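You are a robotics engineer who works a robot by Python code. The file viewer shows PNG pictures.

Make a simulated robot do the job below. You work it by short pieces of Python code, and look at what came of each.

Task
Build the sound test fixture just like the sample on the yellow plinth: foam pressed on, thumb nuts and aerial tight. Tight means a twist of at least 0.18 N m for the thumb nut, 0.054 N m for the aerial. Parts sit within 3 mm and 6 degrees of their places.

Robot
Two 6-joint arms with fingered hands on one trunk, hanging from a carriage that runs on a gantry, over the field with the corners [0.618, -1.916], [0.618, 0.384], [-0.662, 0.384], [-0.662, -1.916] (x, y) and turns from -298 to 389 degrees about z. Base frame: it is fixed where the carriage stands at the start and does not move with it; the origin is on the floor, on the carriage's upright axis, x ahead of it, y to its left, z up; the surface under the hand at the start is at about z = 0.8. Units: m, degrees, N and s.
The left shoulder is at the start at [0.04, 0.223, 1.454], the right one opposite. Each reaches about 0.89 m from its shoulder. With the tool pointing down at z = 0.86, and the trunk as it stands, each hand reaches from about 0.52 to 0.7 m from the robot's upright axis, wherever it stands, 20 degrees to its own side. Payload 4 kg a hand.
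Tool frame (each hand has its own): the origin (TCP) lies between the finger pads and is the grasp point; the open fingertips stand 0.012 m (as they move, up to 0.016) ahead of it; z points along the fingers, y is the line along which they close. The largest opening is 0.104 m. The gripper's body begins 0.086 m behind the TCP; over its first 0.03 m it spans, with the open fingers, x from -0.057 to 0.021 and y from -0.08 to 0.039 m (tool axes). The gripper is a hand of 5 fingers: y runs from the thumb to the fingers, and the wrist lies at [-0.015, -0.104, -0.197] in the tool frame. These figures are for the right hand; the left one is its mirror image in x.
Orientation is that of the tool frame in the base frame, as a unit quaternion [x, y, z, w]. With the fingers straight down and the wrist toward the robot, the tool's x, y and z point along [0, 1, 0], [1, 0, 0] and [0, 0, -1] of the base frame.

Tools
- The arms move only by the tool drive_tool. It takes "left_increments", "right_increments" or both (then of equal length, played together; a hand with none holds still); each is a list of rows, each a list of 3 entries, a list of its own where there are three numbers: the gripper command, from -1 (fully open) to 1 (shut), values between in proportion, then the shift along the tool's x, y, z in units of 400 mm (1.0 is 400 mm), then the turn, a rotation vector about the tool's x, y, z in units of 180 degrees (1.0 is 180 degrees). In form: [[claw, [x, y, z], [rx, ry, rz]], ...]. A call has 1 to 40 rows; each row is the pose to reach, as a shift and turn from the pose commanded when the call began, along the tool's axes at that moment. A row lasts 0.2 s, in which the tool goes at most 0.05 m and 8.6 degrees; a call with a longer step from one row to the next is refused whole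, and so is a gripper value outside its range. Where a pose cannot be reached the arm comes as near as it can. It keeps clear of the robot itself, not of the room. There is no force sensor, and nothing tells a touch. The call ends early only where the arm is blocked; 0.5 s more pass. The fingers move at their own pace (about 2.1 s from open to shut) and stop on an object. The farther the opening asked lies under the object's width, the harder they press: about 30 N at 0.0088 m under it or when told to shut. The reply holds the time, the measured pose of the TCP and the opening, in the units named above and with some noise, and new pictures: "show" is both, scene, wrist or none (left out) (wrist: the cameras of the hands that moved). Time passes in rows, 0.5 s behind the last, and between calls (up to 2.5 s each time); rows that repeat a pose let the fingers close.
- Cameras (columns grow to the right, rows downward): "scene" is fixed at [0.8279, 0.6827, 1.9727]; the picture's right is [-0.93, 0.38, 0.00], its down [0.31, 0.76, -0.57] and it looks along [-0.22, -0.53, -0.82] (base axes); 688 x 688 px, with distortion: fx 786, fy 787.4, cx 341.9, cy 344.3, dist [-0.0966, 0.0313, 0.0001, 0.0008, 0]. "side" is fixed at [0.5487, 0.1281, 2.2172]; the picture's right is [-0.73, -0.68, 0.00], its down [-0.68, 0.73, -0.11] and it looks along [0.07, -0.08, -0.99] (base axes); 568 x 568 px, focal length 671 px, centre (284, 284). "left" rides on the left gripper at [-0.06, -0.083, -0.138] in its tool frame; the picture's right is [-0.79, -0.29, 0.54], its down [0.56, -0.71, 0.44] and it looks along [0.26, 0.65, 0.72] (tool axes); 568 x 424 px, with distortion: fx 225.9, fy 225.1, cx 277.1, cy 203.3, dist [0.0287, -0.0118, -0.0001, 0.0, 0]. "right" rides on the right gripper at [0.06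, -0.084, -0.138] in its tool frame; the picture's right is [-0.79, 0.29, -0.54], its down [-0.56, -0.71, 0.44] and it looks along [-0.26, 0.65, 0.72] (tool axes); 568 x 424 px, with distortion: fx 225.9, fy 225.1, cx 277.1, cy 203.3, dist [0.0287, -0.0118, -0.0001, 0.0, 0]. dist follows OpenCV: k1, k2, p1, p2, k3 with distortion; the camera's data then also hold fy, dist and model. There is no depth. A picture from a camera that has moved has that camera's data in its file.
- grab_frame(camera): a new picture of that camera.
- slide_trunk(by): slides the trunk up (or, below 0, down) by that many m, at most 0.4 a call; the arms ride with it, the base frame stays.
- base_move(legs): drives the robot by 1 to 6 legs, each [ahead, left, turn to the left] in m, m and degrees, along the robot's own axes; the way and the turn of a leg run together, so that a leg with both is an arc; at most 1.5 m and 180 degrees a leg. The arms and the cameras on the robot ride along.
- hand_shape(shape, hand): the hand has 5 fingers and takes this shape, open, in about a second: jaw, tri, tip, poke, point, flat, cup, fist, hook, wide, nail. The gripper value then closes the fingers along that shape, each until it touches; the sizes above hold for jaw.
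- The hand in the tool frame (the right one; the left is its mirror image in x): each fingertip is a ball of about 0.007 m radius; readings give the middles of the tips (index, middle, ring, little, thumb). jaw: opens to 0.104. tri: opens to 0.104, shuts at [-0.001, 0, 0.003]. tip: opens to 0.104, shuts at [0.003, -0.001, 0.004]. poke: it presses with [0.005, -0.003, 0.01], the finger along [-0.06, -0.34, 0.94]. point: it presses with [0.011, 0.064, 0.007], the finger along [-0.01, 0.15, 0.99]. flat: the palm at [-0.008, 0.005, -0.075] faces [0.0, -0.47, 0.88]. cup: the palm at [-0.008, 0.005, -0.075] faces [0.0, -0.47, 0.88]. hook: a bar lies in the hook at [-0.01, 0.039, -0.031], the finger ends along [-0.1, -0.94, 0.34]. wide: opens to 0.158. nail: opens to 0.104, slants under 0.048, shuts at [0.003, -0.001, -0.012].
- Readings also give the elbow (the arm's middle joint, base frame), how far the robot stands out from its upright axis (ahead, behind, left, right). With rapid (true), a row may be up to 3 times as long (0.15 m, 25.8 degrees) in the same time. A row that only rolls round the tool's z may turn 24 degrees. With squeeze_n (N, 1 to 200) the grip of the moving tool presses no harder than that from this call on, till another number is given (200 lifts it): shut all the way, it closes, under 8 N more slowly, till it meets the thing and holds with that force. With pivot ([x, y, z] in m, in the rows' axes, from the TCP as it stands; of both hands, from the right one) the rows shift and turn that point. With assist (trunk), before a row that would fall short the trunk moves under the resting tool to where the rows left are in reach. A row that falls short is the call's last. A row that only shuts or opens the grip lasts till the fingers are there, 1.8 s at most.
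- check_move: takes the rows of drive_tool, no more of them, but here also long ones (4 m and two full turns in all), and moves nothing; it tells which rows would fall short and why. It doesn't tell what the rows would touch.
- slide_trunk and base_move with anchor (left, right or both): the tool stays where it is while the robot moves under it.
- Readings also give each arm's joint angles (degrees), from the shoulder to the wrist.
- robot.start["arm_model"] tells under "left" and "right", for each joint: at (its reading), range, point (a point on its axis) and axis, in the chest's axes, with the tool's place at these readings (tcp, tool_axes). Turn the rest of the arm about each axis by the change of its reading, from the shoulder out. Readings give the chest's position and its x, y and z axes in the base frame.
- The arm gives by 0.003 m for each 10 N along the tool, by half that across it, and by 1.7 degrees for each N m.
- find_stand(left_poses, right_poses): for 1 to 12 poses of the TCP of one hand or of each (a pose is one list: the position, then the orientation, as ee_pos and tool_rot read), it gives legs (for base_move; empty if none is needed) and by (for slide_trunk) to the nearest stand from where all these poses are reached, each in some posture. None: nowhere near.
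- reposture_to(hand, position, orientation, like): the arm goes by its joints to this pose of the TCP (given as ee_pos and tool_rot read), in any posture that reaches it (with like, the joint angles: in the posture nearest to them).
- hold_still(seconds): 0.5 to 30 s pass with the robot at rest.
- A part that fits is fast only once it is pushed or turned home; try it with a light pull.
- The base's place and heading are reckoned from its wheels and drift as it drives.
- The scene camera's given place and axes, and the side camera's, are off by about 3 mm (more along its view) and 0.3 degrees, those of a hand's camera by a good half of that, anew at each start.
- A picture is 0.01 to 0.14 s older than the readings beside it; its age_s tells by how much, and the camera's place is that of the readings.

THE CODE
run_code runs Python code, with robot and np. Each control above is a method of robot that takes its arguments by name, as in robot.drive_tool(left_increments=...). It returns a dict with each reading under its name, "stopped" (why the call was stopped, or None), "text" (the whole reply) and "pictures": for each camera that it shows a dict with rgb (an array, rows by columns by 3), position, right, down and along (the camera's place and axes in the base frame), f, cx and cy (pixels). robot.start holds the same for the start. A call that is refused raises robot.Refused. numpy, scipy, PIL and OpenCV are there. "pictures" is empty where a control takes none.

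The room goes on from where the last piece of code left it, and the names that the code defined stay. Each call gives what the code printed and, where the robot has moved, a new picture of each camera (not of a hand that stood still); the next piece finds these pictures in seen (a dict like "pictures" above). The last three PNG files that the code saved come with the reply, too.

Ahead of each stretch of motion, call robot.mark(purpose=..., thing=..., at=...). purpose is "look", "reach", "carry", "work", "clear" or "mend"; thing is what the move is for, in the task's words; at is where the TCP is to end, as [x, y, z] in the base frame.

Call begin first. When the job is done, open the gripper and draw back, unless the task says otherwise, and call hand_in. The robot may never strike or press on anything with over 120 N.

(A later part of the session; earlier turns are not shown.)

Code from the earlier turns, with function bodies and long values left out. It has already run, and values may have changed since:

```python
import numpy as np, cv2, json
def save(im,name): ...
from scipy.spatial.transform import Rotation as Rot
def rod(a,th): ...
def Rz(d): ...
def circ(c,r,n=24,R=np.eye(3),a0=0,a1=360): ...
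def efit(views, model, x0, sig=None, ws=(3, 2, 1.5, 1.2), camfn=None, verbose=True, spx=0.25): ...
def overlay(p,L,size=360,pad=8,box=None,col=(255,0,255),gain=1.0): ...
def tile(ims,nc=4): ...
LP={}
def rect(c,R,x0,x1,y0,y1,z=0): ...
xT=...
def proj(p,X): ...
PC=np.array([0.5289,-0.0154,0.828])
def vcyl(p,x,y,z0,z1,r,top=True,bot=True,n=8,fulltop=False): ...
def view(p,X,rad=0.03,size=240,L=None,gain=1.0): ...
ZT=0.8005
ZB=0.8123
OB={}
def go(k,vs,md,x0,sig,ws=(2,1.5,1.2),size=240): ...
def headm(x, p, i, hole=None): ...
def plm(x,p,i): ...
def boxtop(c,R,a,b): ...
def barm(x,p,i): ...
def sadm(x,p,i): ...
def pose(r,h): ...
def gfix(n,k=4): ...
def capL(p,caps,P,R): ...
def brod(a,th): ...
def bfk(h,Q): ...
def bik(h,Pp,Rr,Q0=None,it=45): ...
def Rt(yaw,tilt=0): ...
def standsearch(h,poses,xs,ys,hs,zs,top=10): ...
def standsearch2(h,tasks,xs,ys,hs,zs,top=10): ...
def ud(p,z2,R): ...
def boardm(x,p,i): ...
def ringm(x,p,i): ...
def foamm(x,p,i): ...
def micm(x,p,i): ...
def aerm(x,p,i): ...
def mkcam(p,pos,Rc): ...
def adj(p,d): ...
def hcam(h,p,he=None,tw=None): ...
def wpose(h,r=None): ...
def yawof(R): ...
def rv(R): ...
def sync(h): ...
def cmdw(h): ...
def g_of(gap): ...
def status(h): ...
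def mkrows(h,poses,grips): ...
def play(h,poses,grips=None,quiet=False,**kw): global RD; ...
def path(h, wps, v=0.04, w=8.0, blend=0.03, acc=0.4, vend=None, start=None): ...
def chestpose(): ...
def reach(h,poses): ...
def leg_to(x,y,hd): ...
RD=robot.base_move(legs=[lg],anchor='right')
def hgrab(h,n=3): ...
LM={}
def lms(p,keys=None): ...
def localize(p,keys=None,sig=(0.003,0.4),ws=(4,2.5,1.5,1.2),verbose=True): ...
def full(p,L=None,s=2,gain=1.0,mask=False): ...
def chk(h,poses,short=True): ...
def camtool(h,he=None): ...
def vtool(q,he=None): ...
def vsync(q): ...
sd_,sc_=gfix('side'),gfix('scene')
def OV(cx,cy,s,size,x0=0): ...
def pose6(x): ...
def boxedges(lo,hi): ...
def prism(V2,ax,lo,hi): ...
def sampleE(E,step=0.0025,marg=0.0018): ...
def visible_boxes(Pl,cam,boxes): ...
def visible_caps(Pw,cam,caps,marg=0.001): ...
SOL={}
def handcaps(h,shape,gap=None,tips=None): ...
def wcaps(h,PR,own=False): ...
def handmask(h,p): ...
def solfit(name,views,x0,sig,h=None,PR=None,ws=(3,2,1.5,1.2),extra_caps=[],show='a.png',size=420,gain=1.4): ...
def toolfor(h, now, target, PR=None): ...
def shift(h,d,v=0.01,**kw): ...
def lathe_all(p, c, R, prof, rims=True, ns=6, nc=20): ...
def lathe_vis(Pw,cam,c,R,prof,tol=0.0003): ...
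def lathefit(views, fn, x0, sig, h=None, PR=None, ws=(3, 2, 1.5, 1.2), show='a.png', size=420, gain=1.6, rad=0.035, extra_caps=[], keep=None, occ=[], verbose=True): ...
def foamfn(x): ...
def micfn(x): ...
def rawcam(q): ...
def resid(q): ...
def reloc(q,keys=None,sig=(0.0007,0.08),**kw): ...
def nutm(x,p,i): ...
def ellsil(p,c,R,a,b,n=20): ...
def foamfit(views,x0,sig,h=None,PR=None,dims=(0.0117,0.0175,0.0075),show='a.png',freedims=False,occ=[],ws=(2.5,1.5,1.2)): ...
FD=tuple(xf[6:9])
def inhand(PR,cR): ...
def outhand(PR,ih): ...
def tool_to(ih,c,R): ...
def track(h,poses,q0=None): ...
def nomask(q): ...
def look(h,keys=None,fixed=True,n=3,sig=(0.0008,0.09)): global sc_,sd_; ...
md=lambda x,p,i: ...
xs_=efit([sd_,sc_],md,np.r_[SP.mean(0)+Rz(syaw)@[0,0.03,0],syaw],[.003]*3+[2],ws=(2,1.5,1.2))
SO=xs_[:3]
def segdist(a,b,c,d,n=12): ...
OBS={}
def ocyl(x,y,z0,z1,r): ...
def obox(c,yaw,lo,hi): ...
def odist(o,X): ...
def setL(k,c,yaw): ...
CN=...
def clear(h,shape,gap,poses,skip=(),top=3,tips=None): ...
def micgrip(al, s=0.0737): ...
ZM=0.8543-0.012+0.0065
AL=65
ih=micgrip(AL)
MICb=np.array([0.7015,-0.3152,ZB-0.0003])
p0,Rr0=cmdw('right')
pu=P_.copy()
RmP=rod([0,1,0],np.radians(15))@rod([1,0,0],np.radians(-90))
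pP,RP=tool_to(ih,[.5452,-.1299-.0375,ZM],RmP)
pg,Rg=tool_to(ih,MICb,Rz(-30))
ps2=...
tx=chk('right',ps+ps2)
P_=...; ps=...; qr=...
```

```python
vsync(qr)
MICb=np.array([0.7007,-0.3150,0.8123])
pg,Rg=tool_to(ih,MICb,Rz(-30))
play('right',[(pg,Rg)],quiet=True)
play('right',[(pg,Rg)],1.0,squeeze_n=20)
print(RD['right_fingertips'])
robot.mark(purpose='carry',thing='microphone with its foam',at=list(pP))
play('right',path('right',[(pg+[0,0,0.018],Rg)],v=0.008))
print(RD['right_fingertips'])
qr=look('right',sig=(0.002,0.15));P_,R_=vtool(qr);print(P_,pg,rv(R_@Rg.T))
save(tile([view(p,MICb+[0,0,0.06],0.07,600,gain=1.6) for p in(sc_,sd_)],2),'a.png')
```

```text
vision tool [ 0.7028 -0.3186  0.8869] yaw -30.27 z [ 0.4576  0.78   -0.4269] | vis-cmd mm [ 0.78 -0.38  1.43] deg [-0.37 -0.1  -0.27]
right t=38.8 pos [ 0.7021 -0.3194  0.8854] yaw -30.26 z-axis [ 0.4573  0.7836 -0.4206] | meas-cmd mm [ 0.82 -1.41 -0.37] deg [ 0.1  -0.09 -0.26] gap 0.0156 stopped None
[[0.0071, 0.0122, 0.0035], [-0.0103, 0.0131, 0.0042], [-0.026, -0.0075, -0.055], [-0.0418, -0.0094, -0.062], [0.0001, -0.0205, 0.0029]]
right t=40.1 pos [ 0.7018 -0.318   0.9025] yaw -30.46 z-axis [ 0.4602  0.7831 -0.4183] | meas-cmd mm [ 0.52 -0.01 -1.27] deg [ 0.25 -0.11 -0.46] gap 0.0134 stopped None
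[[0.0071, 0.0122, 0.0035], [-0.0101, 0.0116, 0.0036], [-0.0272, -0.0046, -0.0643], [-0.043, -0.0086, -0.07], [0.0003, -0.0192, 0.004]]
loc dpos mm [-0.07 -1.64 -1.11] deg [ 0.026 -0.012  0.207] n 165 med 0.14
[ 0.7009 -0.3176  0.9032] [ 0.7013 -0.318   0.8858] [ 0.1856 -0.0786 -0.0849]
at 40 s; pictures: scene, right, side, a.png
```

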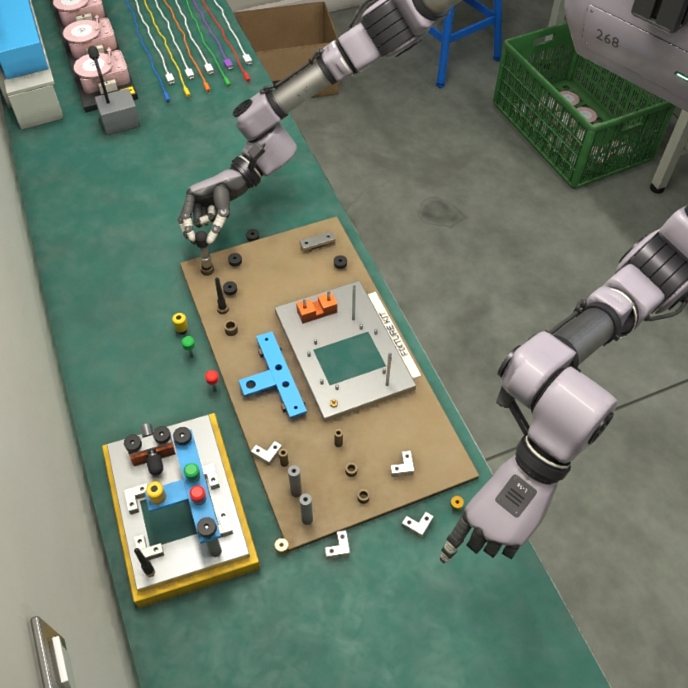

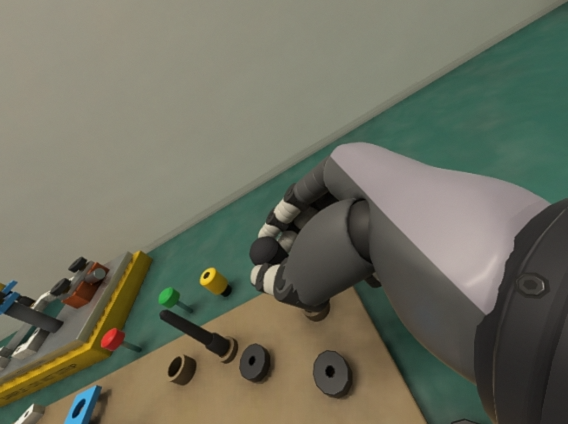

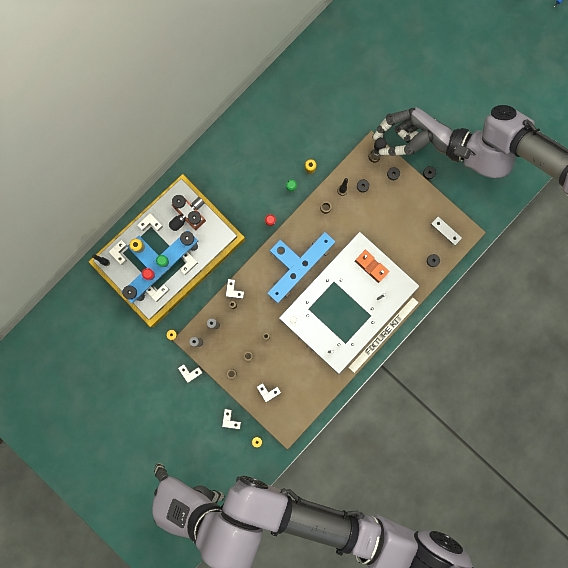

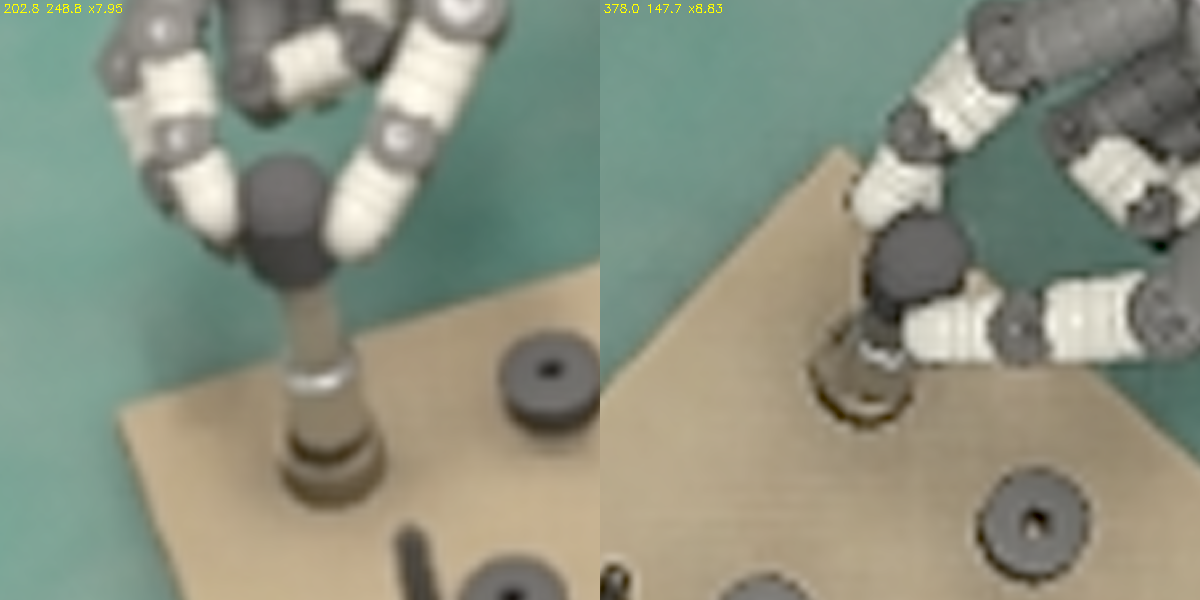

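```python
MPROF=[(0,0.0203,0.009,0.009),(0.0203,0.0545,0.0065,0.0065),(0.0545,0.0597,0.009,0.009),(0.0597,0.0771,0.0118,0.0118)]
def micfit(views,c0,R0_,h=None,PR=None,sig=(.003,3),show='a.png',occ=[],boxes=[],ws=(2.5,1.5,1.2),rad=0.055):
    def ps_(x): 
        R=R0_@Rot.from_rotvec(np.radians([x[3],x[4],0])).as_matrix();return c0+R0_@[0,0,0.06]+x[:3]-R@[0,0,0.06],R
    def allp(x,p):
        c,R=ps_(x);A=lathe_all(p,c,R,MPROF,[(0,.009),(.0203,.009),(.0597,.0118),(.0771,.0118)],10,22);E=ellsil(p,c+R@[0,0,.0771],R,.0118,.0092,24)
        return np.vstack([A[0],E[0]]),np.vstack([A[1],E[1]]),np.r_[np.ones(len(A[0]),bool),E[2]],c,R
    sel=[]
    for p in views:
        Pw,_,v,c,R=allp(np.zeros(5),p)
        v=v&lathe_vis(Pw,p['position'],c,R,MPROF+[(.0771,.0826,.0118,.0092),(.0826,.0854,.0092,.0047)])
        for oc in occ: v&=lathe_vis(Pw,p['position'],*oc,tol=-0.0005)
        if boxes: v&=visible_boxes(Pw,p['position'],boxes)
        if h: v&=visible_caps(Pw,p['position'],wcaps(h,PR,own=p.get('h')==h),0.001)
        sel.append(v)
    def md(x,p,i): a=allp(x,p);return [(a[0][sel[i]],a[1][sel[i]])]
    x=efit(views,md,np.zeros(5),[sig[0]]*3+[sig[1]]*2,ws=ws);c,R=ps_(x)
    if show: save(tile([view(p,c+R@[0,0,0.045],rad,450,md(x,p,i),1.8) for i,p in enumerate(views)],3),show)
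    return c,R
c,R=outhand((P_,R_),ih)
c,R=micfit([nomask(qr),sc_,sd_],c,R,'right',(P_,R_),ws=(3,2,1.5))
c,R=micfit([nomask(qr),sc_,sd_],c,R,'right',(P_,R_))
IH=inhand((P_,R_),(c,R));print(c,R[:,2]);print('planned',ih[0],ih[1][:,2],'now',IH[0],IH[1][:,2])
tips=np.array(RD['right_fingertips'])[[0,1,4]];print((tips-IH[0])@IH[1])
```

```text
fit [ 0.0003  0.0003  0.0013  1.9352 -1.1415] sd [0.0001 0.0001 0.0001 0.2023 0.1755] ['29/29 0.18', '85/101 0.46', '85/88 0.24']
fit [-0.0001 -0.0001 -0.0002 -0.1731 -0.5304] sd [0.0001 0.0001 0.0001 0.2225 0.1941] ['31/33 0.21', '68/101 0.35', '90/94 0.19']
[ 0.7031 -0.3135  0.8309] [-0.042  -0.0152  0.999 ]
planned [-0.0656 -0.002   0.0332] [ 0.9063  0.     -0.4226] now [-0.0637 -0.0001  0.0346] [ 0.8925 -0.0292 -0.4501]
[[ 0.0145  0.0041  0.0768]
 [ 0.0135 -0.0036  0.0614]
 [-0.017   0.0015  0.0714]]
at 40 s; pictures: a.png
```

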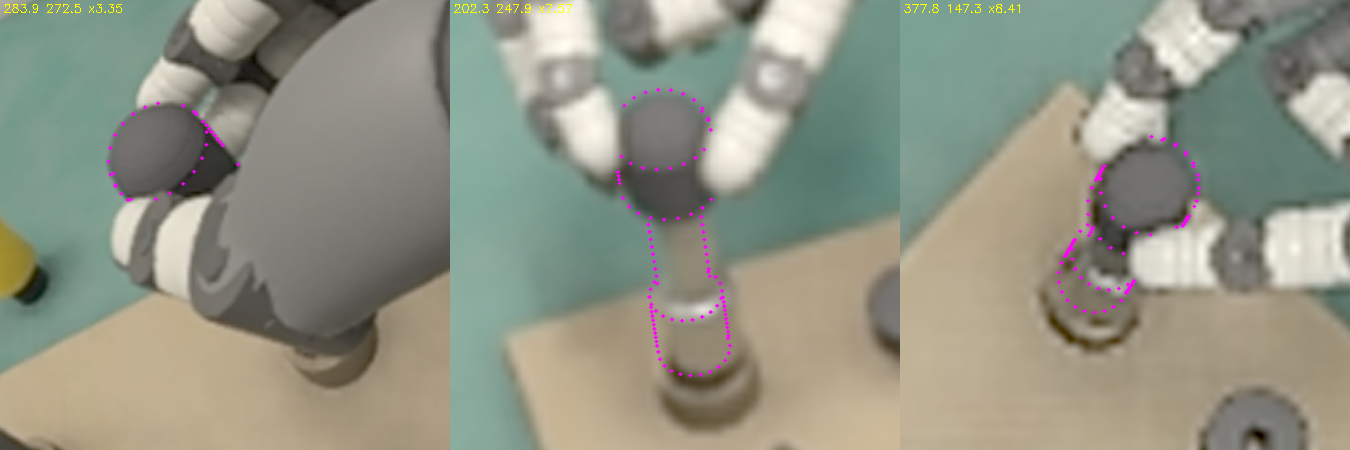

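```python
OBS['mic']=ocyl(.701,-.315,ZB,.822,.0125)
def clearpts(Xl,rr,ihd,poses,skip=(),top=3):
    best={}
    for p,R in poses:
        c,Rm=outhand((p,R),ihd);W=np.array(Xl)@Rm.T+c
        for k,o in OBS.items():
            if any(k.startswith(z) for z in skip): continue
            best[k]=min(best.get(k,9),(odist(o,W)-rr).min())
    return [(k,round(v*1000,1).item()) for k,v in sorted(best.items(),key=lambda kv:kv[1])[:top]]
vsync(qr)
IH=(IH[0]*0.7+0.3*ih[0],(Rot.from_rotvec(0.3*Rot.from_matrix(ih[1]@IH[1].T).as_rotvec()).as_matrix())@IH[1])
MICT=np.array([.5452,-.1299-.0374,ZM])
pP,RP=tool_to(IH,MICT,RmP)
p0,Rr0=cmdw('right')
ps2=path('right',[(p0+[0,0,0.01],Rr0),(pg+[-0.06,0.0,0.07],Rt(5,35)),((pP+pg)/2+[-0.03,0,0.085],Rt(10,0)),(pP+[0,0,0.045],RP),(pP+[0,0,0.026],RP)],blend=0.025,w=6)
print(len(ps2),reach('right',ps2),clear('right','tri',0.017,ps2),clearpts([[0,0,s] for s in np.arange(0.005,0.08,0.01)],0.01,IH,ps2,skip=('mic',)))
tx=chk('right',ps2);print(tx)
if tx.startswith('every'):
    play('right',ps2)
    qr=look('right',sig=(0.002,0.15));P_,R_=vtool(qr);print(P_,RD['right_fingertips'])
    c,R=outhand((P_,R_),IH);print(c,R[:,2])
    c,R=micfit([nomask(qr),sc_,sd_],c,R,'right',(P_,R_),ws=(3,2,1.5))
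    c,R=micfit([nomask(qr),sc_,sd_],c,R,'right',(P_,R_));print(c,R[:,2],MICT)
```

```text
vision tool [ 0.7009 -0.3176  0.9032] yaw -30.08 z [ 0.4549  0.7856 -0.4195] | vis-cmd mm [-0.39  0.37 -0.57] deg [ 0.19 -0.08 -0.08]
21 (np.float64(7.1), np.float64(23.2), array([  4., -11.,   0.,  78., -43., -72.,  22.])) [('sad', 14.6, 'mid0'), ('stud1', 15.3, 'mid0'), ('studLR', 22.6, 'th1')] [('stud1', 10.1), ('stud2', 10.2), ('sad', 10.5)]
every row is in reach
right fingertips at the last pose, as now bent (base frame): [[0.558, -0.091, 0.867], [0.559, -0.106, 0.875], [0.561, -0.091, 0.946], [0.561, -0.103, 0.958], [0.529, -0.096, 0.879]]
right t=44.8 pos [ 0.5502 -0.0954  0.8771] yaw -1.12 z-axis [-0.2406 -0.4409 -0.8647] | meas-cmd mm [ 2.33 -0.84  0.7 ] deg [0.09 0.03 0.07] gap 0.0132 stopped None
loc dpos mm [-0.56  0.7   0.43] deg [-0.198 -0.093  0.056] n 342 med 0.18
[ 0.5482 -0.0943  0.8771] [[0.0071, 0.0122, 0.0035], [-0.0101, 0.0116, 0.0036], [-0.0275, -0.0046, -0.0657], [-0.0435, -0.0073, -0.07], [0.0002, -0.0186, 0.0031]]
[ 0.5455 -0.167   0.8756] [ 0.0001  1.     -0.0006]
fit [-0.0006 -0.0006 -0.0016  0.5805  3.3077] sd [0.0001 0.0002 0.0004 0.9123 0.2767] ['20/29 0.18', '8/8 0.18', '73/77 0.13']
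fit [-0.0001 -0.0002 -0.0003  0.7248 -0.373 ] sd [0.0001 0.0003 0.0006 1.3044 0.3596] ['14/26 0.26', '9/10 0.16', '74/81 0.13']
[ 0.5415 -0.1676  0.8732] [0.0554 0.9984 0.0082] [ 0.5452 -0.1673  0.8488]
at 45 s; pictures: scene, right, side, a.png
```

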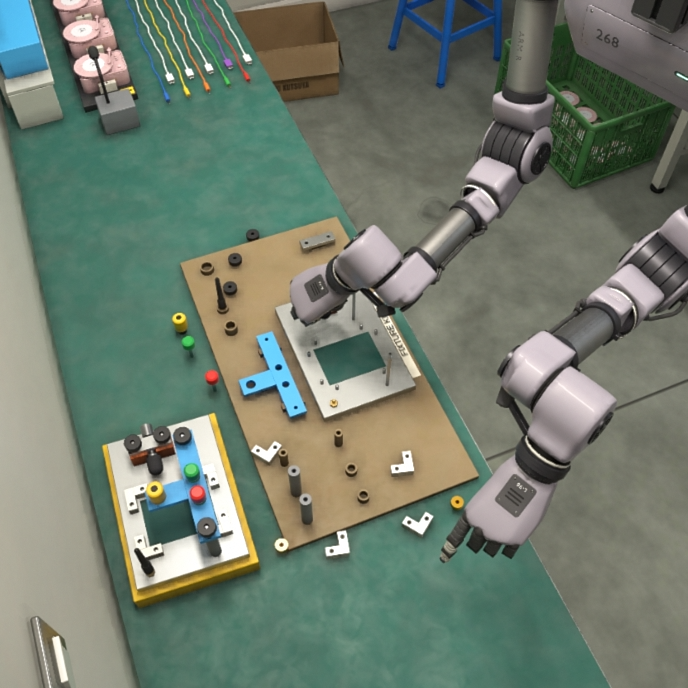

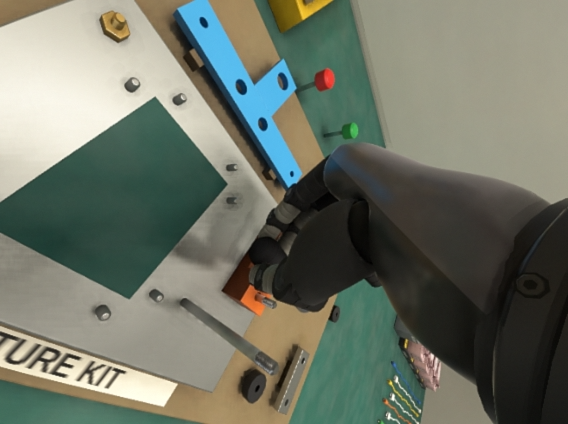

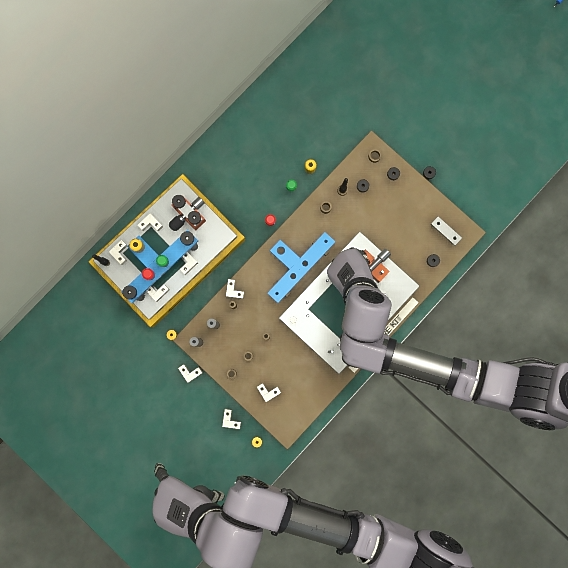

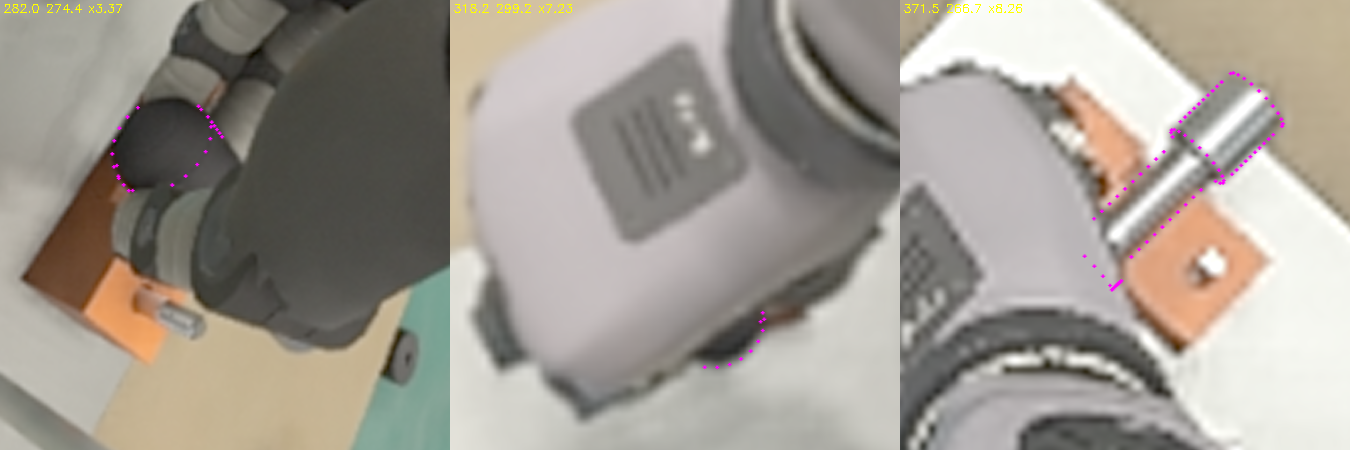

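```python
Pw,Tw=lathe_all(qr,c,R,MPROF,[(0,.009),(.0203,.009),(.0597,.0118),(.0771,.0118)],10,30)
E=ellsil(qr,c+R@[0,0,.0771],R,.0118,.0092,24)
save(overlay(qr,[(Pw,Tw),E[:2]],900,box=(285,272,50),gain=2.3),'a.png')
print(inhand((P_,R_),(c,R))[0],inhand((P_,R_),(c,R))[1][:,2],IH[0],IH[1][:,2])
```

```text
[-0.0634 -0.0039  0.0375] [ 0.8863  0.0308 -0.4621] [-0.0643 -0.0007  0.0342] [ 0.8968 -0.0204 -0.4419]
at 45 s; pictures: a.png
```

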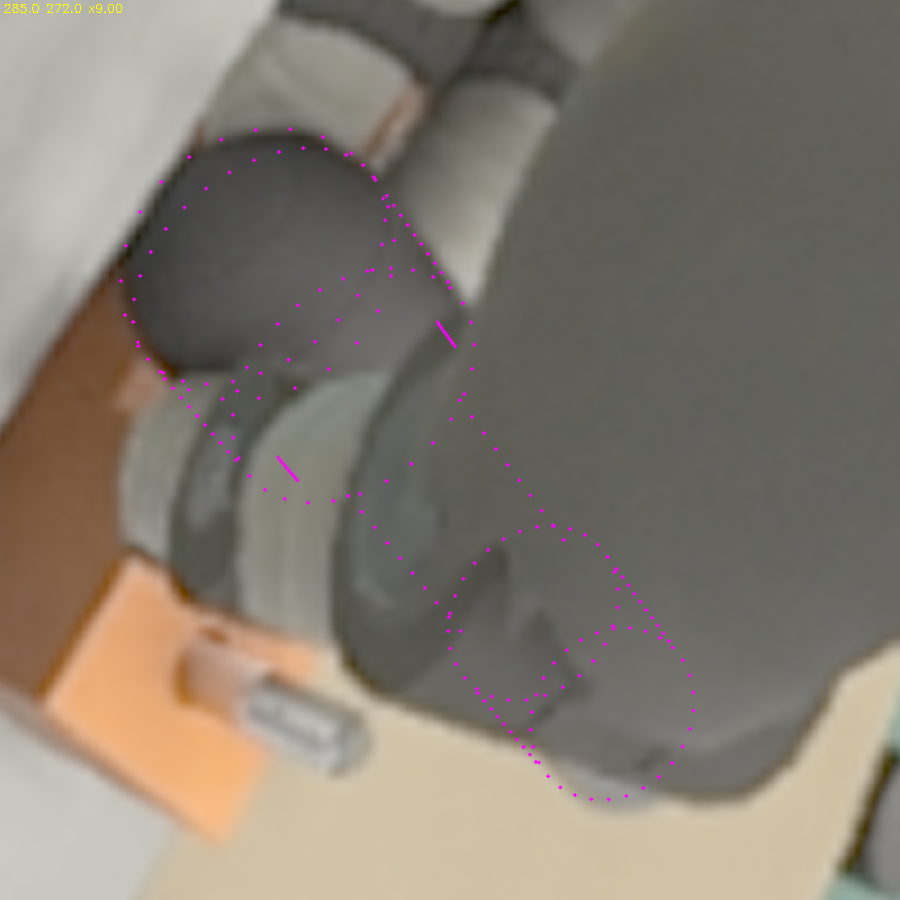

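```python
def alignaxis(R,u):
    a=R[:,2];v=np.cross(a,u);s=np.linalg.norm(v)
    return R if s<1e-9 else Rot.from_rotvec(v/s*np.arctan2(s,a@u)).as_matrix()@R
vsync(qr)
c=c+[0,0,0.0004];R=alignaxis(R,np.array([0.0554,0.9985,0.0]))
IH=inhand((P_,R_),(c,R));RmT=alignaxis(R,np.array([0,1.,0]))
tg=tool_to(IH,MICT+[0,0,0.016],RmT)
play('right',path('right',[tg],v=0.005,w=2))
qr=look('right',sig=(0.002,0.15));P_,R_=vtool(qr)
c,R=outhand((P_,R_),IH);print(c,R[:,2])
c,R=micfit([nomask(qr),sc_,sd_],c,R,'right',(P_,R_),sig=(.002,1));print(c,R[:,2],c+R[:,2]*0.0374)
```

```text
vision tool [ 0.5482 -0.0943  0.8771] yaw -1.23 z [-0.2397 -0.4425 -0.8642] | vis-cmd mm [0.34 0.33 0.71] deg [-0.04 -0.08 -0.01]
right t=46.0 pos [ 0.5478 -0.0952  0.8652] yaw 2.09 z-axis [-0.2172 -0.4496 -0.8664] | meas-cmd mm [-0.04 -1.58 -3.15] deg [0.37 0.18 0.04] gap 0.0128 stopped None
loc dpos mm [ 0.04  2.19 -0.61] deg [-0.201 -0.05  -0.016] n 306 med 0.18
[ 0.5446 -0.168   0.8632] [-0.0003  1.      0.0023]
fit [ 0.0002  0.0001  0.0009 -0.4275 -0.5073] sd [0.0001 0.0002 0.0004 0.7809 0.2496] ['19/26 0.28', '8/8 0.08', '72/80 0.14']
[ 0.5454 -0.1679  0.8643] [-0.0108  0.9999 -0.0026] [ 0.545  -0.1305  0.8642]
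at 46 s; pictures: scene, right, side, a.png
```

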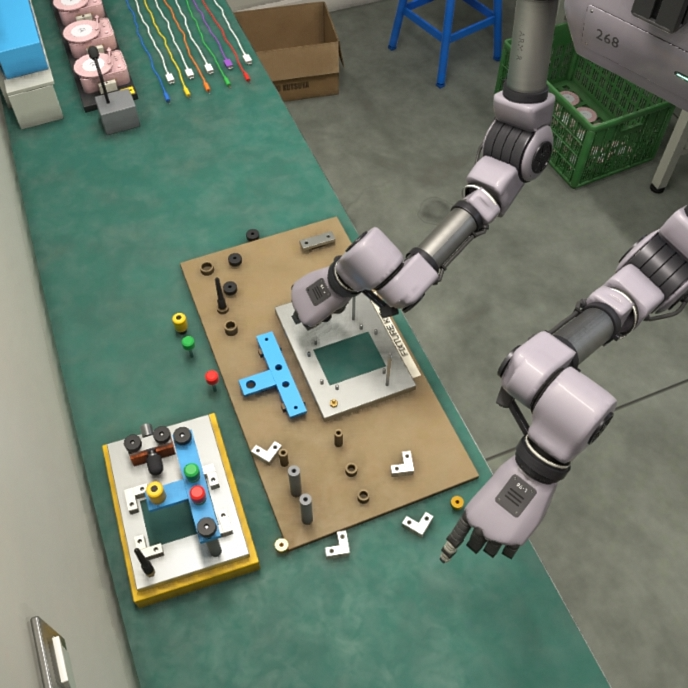

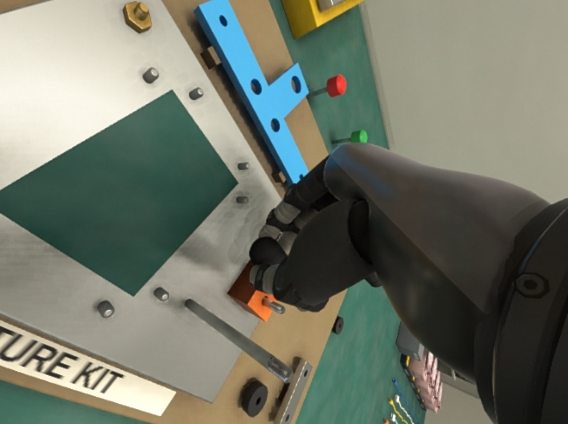

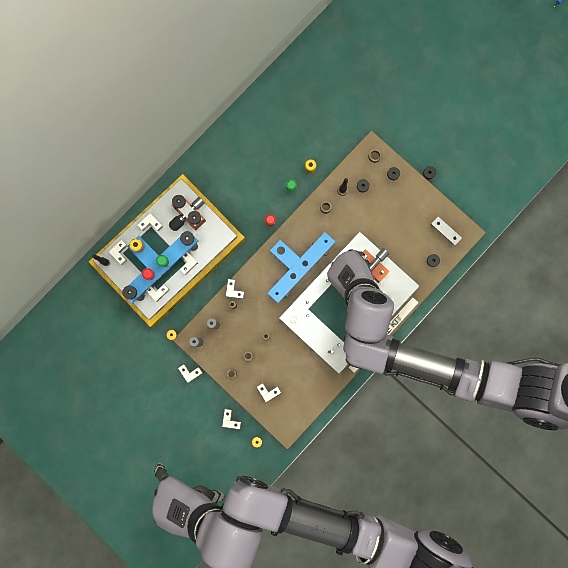

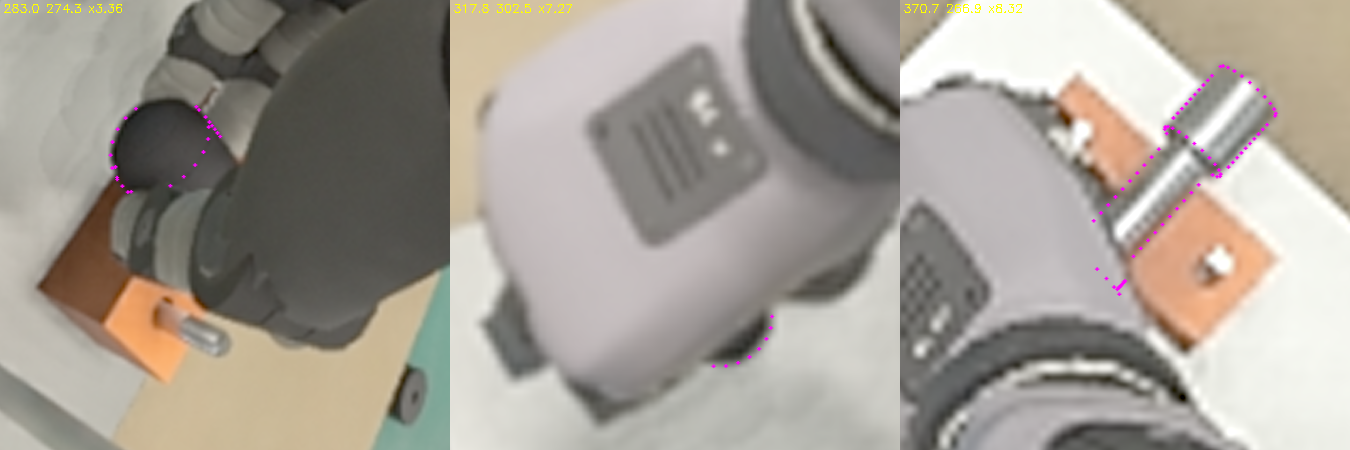

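```python
IH=inhand((P_,R_),(c,R));Pprev=P_.copy();p0,Rr0=cmdw('right');d=np.array([0.0002,0.0009,0])
play('right',[(p0+d+[0,0,-z],Rr0) for z in(0.001,0.004,0.008,0.012,0.0145,0.0155)])
qr=look('right',sig=(0.002,0.15));P_,R_=vtool(qr);print((P_-Pprev)*1000)
c,R=outhand((P_,R_),IH);print(c,R[:,2])
SADB=[((.5112,-.1449,.828),(.5382,-.1149,.8543)),((.5522,-.1449,.828),(.5792,-.1149,.8543)),((.5112,-.1449,.828),(.5792,-.1149,.8423))]
c,R=micfit([nomask(qr),sc_,sd_],c,R,'right',(P_,R_),sig=(.002,1),boxes=SADB);print(c,R[:,2],c+R[:,2]*0.0374)
```

```text
right t=47.4 pos [ 0.5485 -0.0946  0.854 ] yaw 1.90 z-axis [-0.2191 -0.4505 -0.8655] | meas-cmd mm [ 0.46 -1.88  1.15] deg [ 0.27  0.22 -0.12] gap 0.0121 stopped None
loc dpos mm [-0.67  1.1  -1.28] deg [-0.196 -0.155 -0.014] n 267 med 0.21
[  0.7554   1.3522 -14.9941]
[ 0.546  -0.1666  0.8494] [-0.0098  0.9999 -0.0043]
fit [-0.0003 -0.0003  0.0013 -0.934  -1.0567] sd [0.0001 0.0002 0.0004 0.7814 0.2621] ['23/29 0.19', '6/6 0.09', '73/80 0.19']
[ 0.547  -0.1668  0.8514] [-0.0318  0.9994 -0.0153] [ 0.5458 -0.1294  0.8508]
at 47 s; pictures: scene, right, side, a.png
```

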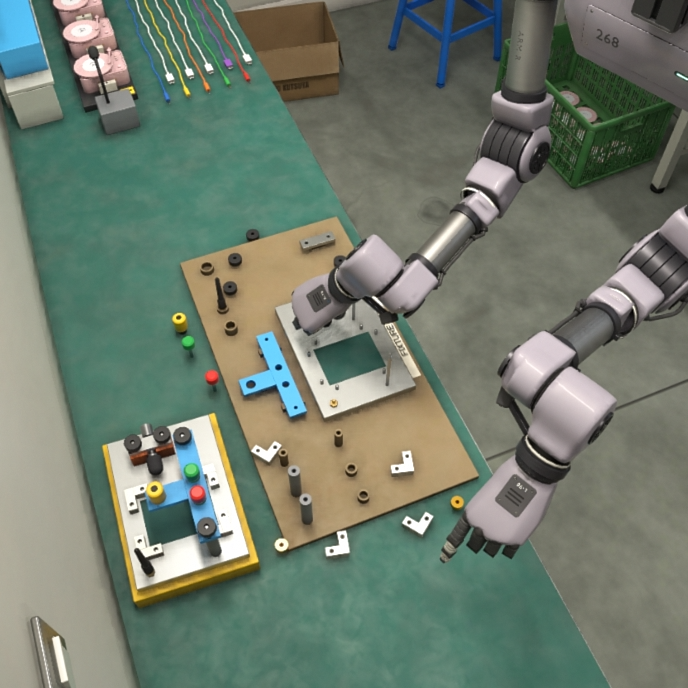

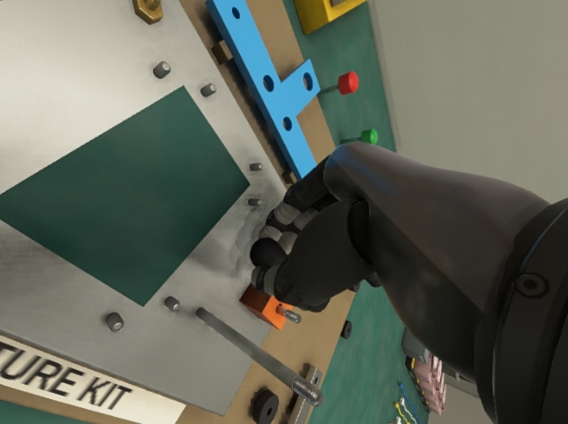

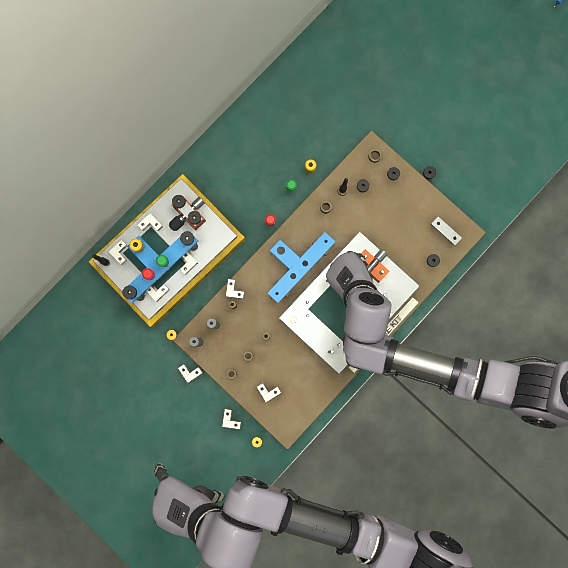

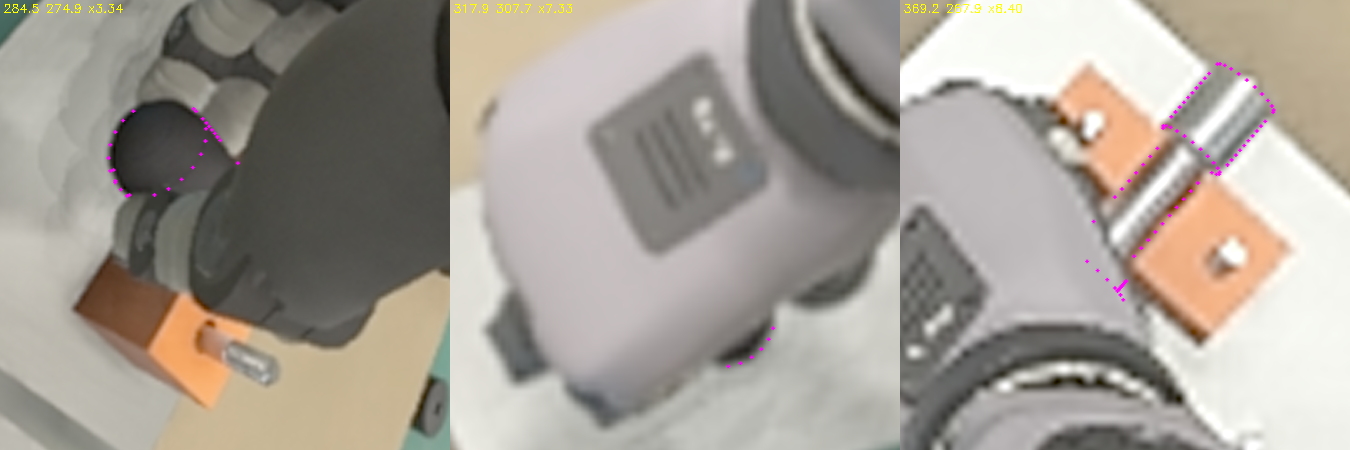

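```python
vsync(qr)
p0,Rr0=cmdw('right');bx=OB['bar']
OBS['micS']=obox([.5452,-.1673,ZM],0,[-.012,0,-.012],[.012,.087,.012])
ps=path('right',[(p0+[0.003,0,0.06],Rr0),((0.55,-0.20,0.925),Rt(0,0)),((bx[0]+0.001,bx[1],0.90),Rt(0)),((bx[0]+0.001,bx[1],0.858),Rt(0))],blend=0.025)
gs=[g_of(0.030)]*5+[g_of(0.086)]*(len(ps)-5)
print(len(ps),reach('right',ps),clear('right','tri',0.03,ps[:6],skip=('micS',)),clear('right','tri',0.086,ps[6:]))
tx=chk('right',ps);print(tx)
if tx.startswith('every'):
    robot.mark(purpose='clear',thing='microphone with its foam',at=list(p0+[0.003,0,0.06]))
    play('right',[(p0,Rr0)],g_of(0.030),quiet=True)
    robot.mark(purpose='reach',thing='clamp bar',at=[bx[0]+0.001,bx[1],0.828])
    play('right',ps,gs)
    qr=look('right');P_,R_=vtool(qr)
    c,R=micfit([nomask(qr),sc_,sd_],MICT,RmT,'right',(P_,R_),sig=(.002,2),boxes=SADB);print(c,R[:,2],c+R[:,2]*0.0374)
```

```text
vision tool [ 0.5479 -0.093   0.8519] yaw 1.92 z [-0.2143 -0.4544 -0.8646] | vis-cmd mm [-0.1  -0.28 -0.96] deg [ 0.04 -0.05 -0.04]
11 (np.float64(11.1), np.float64(9.9), array([-35.,  25.,   0., 101.,  -7., -36.,  49.])) [('sad', 7.4, 'mid0'), ('stud1', 16.7, 'mid0'), ('pin1-144', 18.3, 'idx0')] [('bar', 22.9, 'idx0'), ('board', 34.7, 'idx0'), ('table', 46.5, 'idx0')]
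right hand would fall short: row 2 (row 2: the arm would meet the robot's body; short by 0.01 m and 0.0 degrees; another posture of the arm reaches the last pose; with assist the robot looks for a place from which the rows are in reach)
right fingertips at the last pose, as now bent (base frame): [[0.492, -0.29, 0.855], [0.493, -0.306, 0.855], [0.478, -0.323, 0.924], [0.475, -0.339, 0.929], [0.462, -0.297, 0.856]]
at 47 s; pictures: scene, side
```

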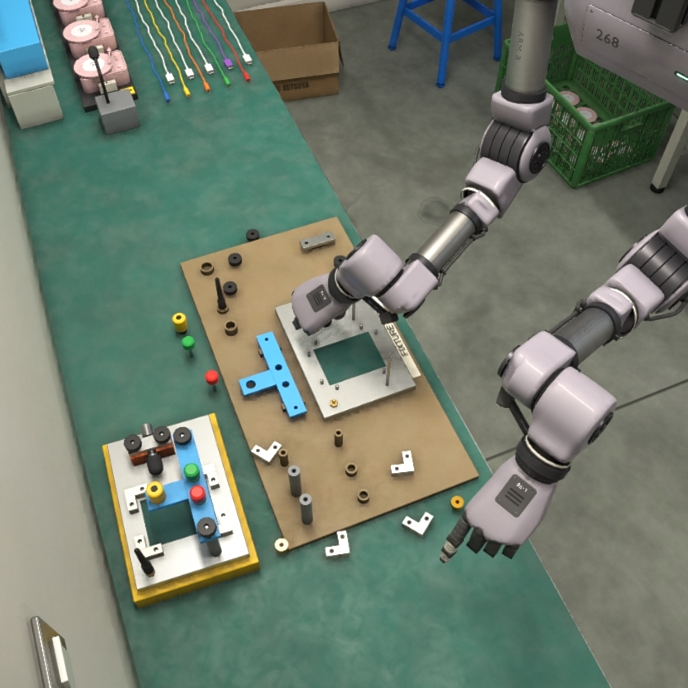

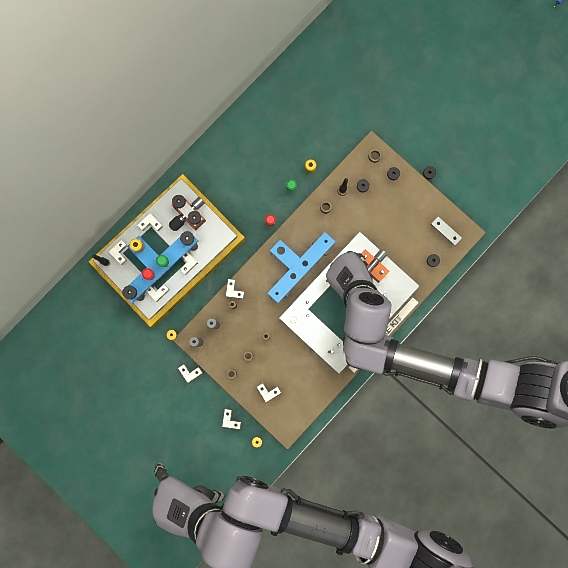

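```python
Rh=(Rot.from_rotvec(0.45*Rot.from_matrix(Rt(0)@Rr0.T).as_rotvec()).as_matrix())@Rr0
ps=path('right',[(p0+[0.001,0,0.022],Rr0),(p0+[0.004,-0.006,0.055],Rh),((0.55,-0.20,0.925),Rt(0,0)),((bx[0]+0.001,bx[1],0.90),Rt(0)),((bx[0]+0.001,bx[1],0.858),Rt(0))],blend=0.02)
gs=[g_of(0.030)]*5+[g_of(0.086)]*(len(ps)-5)
print(len(ps),reach('right',ps),clear('right','tri',0.03,ps[:6],skip=('micS',)),clear('right','tri',0.086,ps[6:]))
tx=chk('right',ps);print(tx)
if tx.startswith('every'):
    robot.mark(purpose='clear',thing='microphone with its foam',at=list(p0+[0.003,0,0.06]))
    play('right',[(p0,Rr0)],g_of(0.030),quiet=True)
    robot.mark(purpose='reach',thing='clamp bar',at=[bx[0]+0.001,bx[1],0.828])
    play('right',ps,gs)
    qr=look('right');P_,R_=vtool(qr)
    c,R=micfit([nomask(qr),sc_,sd_],MICT,RmT,'right',(P_,R_),sig=(.002,2),boxes=SADB);print(c,R[:,2],c+R[:,2]*0.0374)
```

```text
11 (np.float64(11.9), np.float64(9.4), array([-35.,  25.,   0., 101.,  -7., -36.,  49.])) [('sad', 7.0, 'mid0'), ('stud1', 16.0, 'mid0'), ('pin1-144', 18.1, 'idx0')] [('bar', 22.9, 'idx0'), ('board', 34.7, 'idx0'), ('table', 46.5, 'idx0')]
every row is in reach
right fingertips at the last pose, as now bent (base frame): [[0.492, -0.29, 0.855], [0.493, -0.306, 0.855], [0.478, -0.323, 0.924], [0.475, -0.339, 0.929], [0.462, -0.297, 0.856]]
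right t=51.6 pos [ 0.4804 -0.2952  0.8585] yaw 0.00 z-axis [ 0.     -0.0028 -1.    ] | meas-cmd mm [-1.32  0.04  0.53] deg [-0.16  0.    0.  ] gap 0.0835 stopped None
loc dpos mm [-0.71 -1.61 -1.64] deg [-0.001 -0.254  0.163] n 269 med 0.24
fit [-0.0001  0.0005 -0.001  -0.6412 -0.9625] sd [0.     0.0001 0.0001 0.0937 0.1042] ['101/128 0.31', '93/109 0.21', '133/141 0.14']
[ 0.5462 -0.1668  0.8482] [-0.0191  0.9998 -0.0065] [ 0.5455 -0.1294  0.8479]
at 52 s; pictures: scene, right, side, a.png
```

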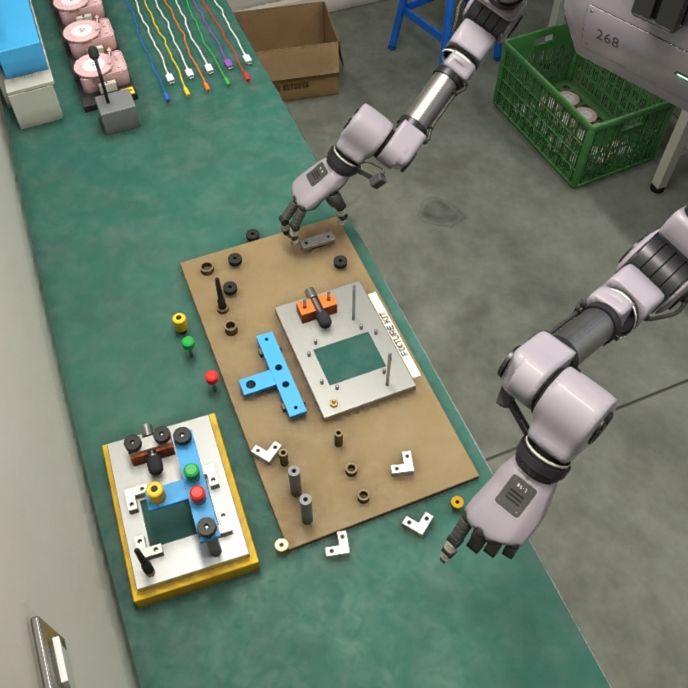

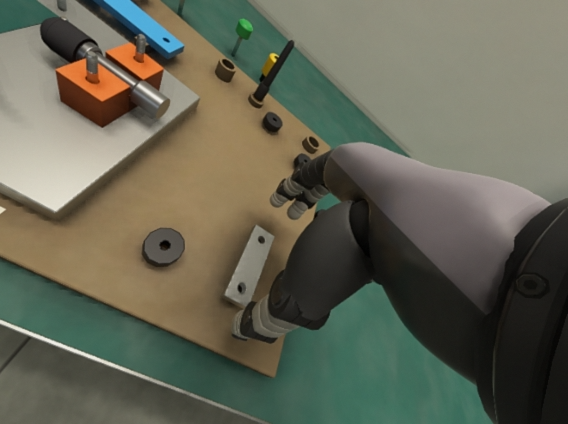

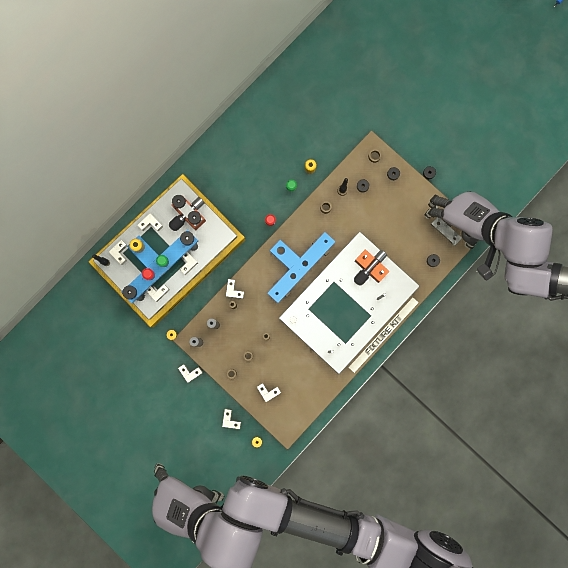

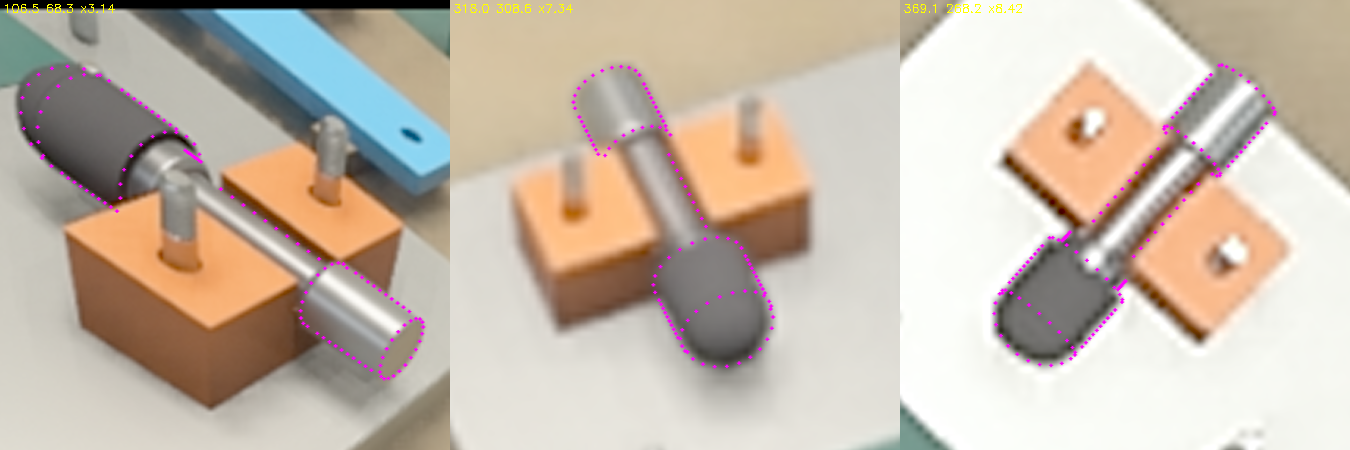

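```python
vsync(qr)
del LM['bar'];del OBS['bar']
SOL['bar']=dict(L=sampleE(boxedges((-.0338,-.0109,-.008),(.0338,.0109,0)))+[circ([s*.023,0,0],.0037,12) for s in(1,-1)],B=[((-.0338,-.0109,-.008),(.0338,.0109,0))])
pg=np.array([bx[0]+0.001,bx[1]+0.0003,0.8275])
play('right',path('right',[(pg,Rt(0))],v=0.02),quiet=True)
play('right',[cmdw('right')],1.0,squeeze_n=15)
print(RD['right_fingertips'])
robot.mark(purpose='carry',thing='clamp bar',at=[0.5465,-0.1296,0.862])
ps=path('right',[(pg+[0,0,0.075],Rt(0)),((0.546,-0.19,0.905),Rt(0)),((0.546,-0.1296,0.905),Rt(0)),((0.546,-0.1296,0.8885),Rt(0))],blend=0.015)
print(len(ps),reach('right',ps),clear('right','tri',0.068,ps))
play('right',ps)
print(RD['right_fingertips'])
qr=look('right');P_,R_=vtool(qr)
x=solfit('bar',[nomask(qr),sc_,sd_],[P_[0]-0.001,P_[1],P_[2]+0.0005,0,0,0],[.003]*3+[3,3,3],'right',(P_,R_))
x=solfit('bar',[nomask(qr),sc_,sd_],x,[.003]*3+[3,3,3],'right',(P_,R_),ws=(1.5,1.2));print(P_)
```

```text
vision tool [ 0.4805 -0.2958  0.8571] yaw 0.18 z [ 0.0043 -0.0006 -1.    ] | vis-cmd mm [-1.18 -0.54 -0.89] deg [-0.03 -0.24  0.18]
right t=53.9 pos [ 0.4829 -0.294   0.8294] yaw 0.16 z-axis [-0.0099  0.0014 -0.9999] | meas-cmd mm [1.18 0.94 1.93] deg [0.08 0.57 0.16] gap 0.0624 stopped None
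[[0.0091, 0.0377, 0.0041], [-0.0102, 0.037, 0.0038], [-0.0259, -0.007, -0.0557], [-0.0426, -0.0095, -0.0637], [0.0004, -0.0405, 0.0025]]
9 (np.float64(23.3), np.float64(7.3), array([-13.,   0.,   0., 100., -17., -54.,  30.])) [('stud2', 11.2, 'th0'), ('stud1', 11.9, 'idx0'), ('board', 18.4, 'idx0')]
right t=56.2 pos [ 0.5489 -0.1298  0.8915] yaw 0.16 z-axis [-0.0085 -0.     -1.    ] | meas-cmd mm [ 2.88 -0.22  3.03] deg [0.   0.49 0.16] gap 0.0617 stopped None
[[0.0091, 0.0376, 0.0041], [-0.0102, 0.037, 0.0038], [-0.0272, -0.0048, -0.066], [-0.0434, -0.0072, -0.0713], [-0.0014, -0.0401, 0.0032]]
loc dpos mm [-0.17 -1.09  0.85] deg [-0.074 -0.013 -0.027] n 367 med 0.14
fit [ 0.548  -0.1323  0.8877  1.1386 -1.8325 -1.087 ] sd [0.0001 0.0001 0.0002 0.1611 0.408  0.3142] ['101/106 0.14', '99/109 0.14', '60/64 0.29']
fit [ 0.548  -0.1323  0.8877  1.1804 -1.9785 -1.123 ] sd [0.0001 0.0001 0.0002 0.1657 0.4155 0.3227] ['97/101 0.15', '98/107 0.14', '58/60 0.29']
[ 0.5478 -0.1299  0.89  ]
at 56 s; pictures: scene, right, side, a.png
```

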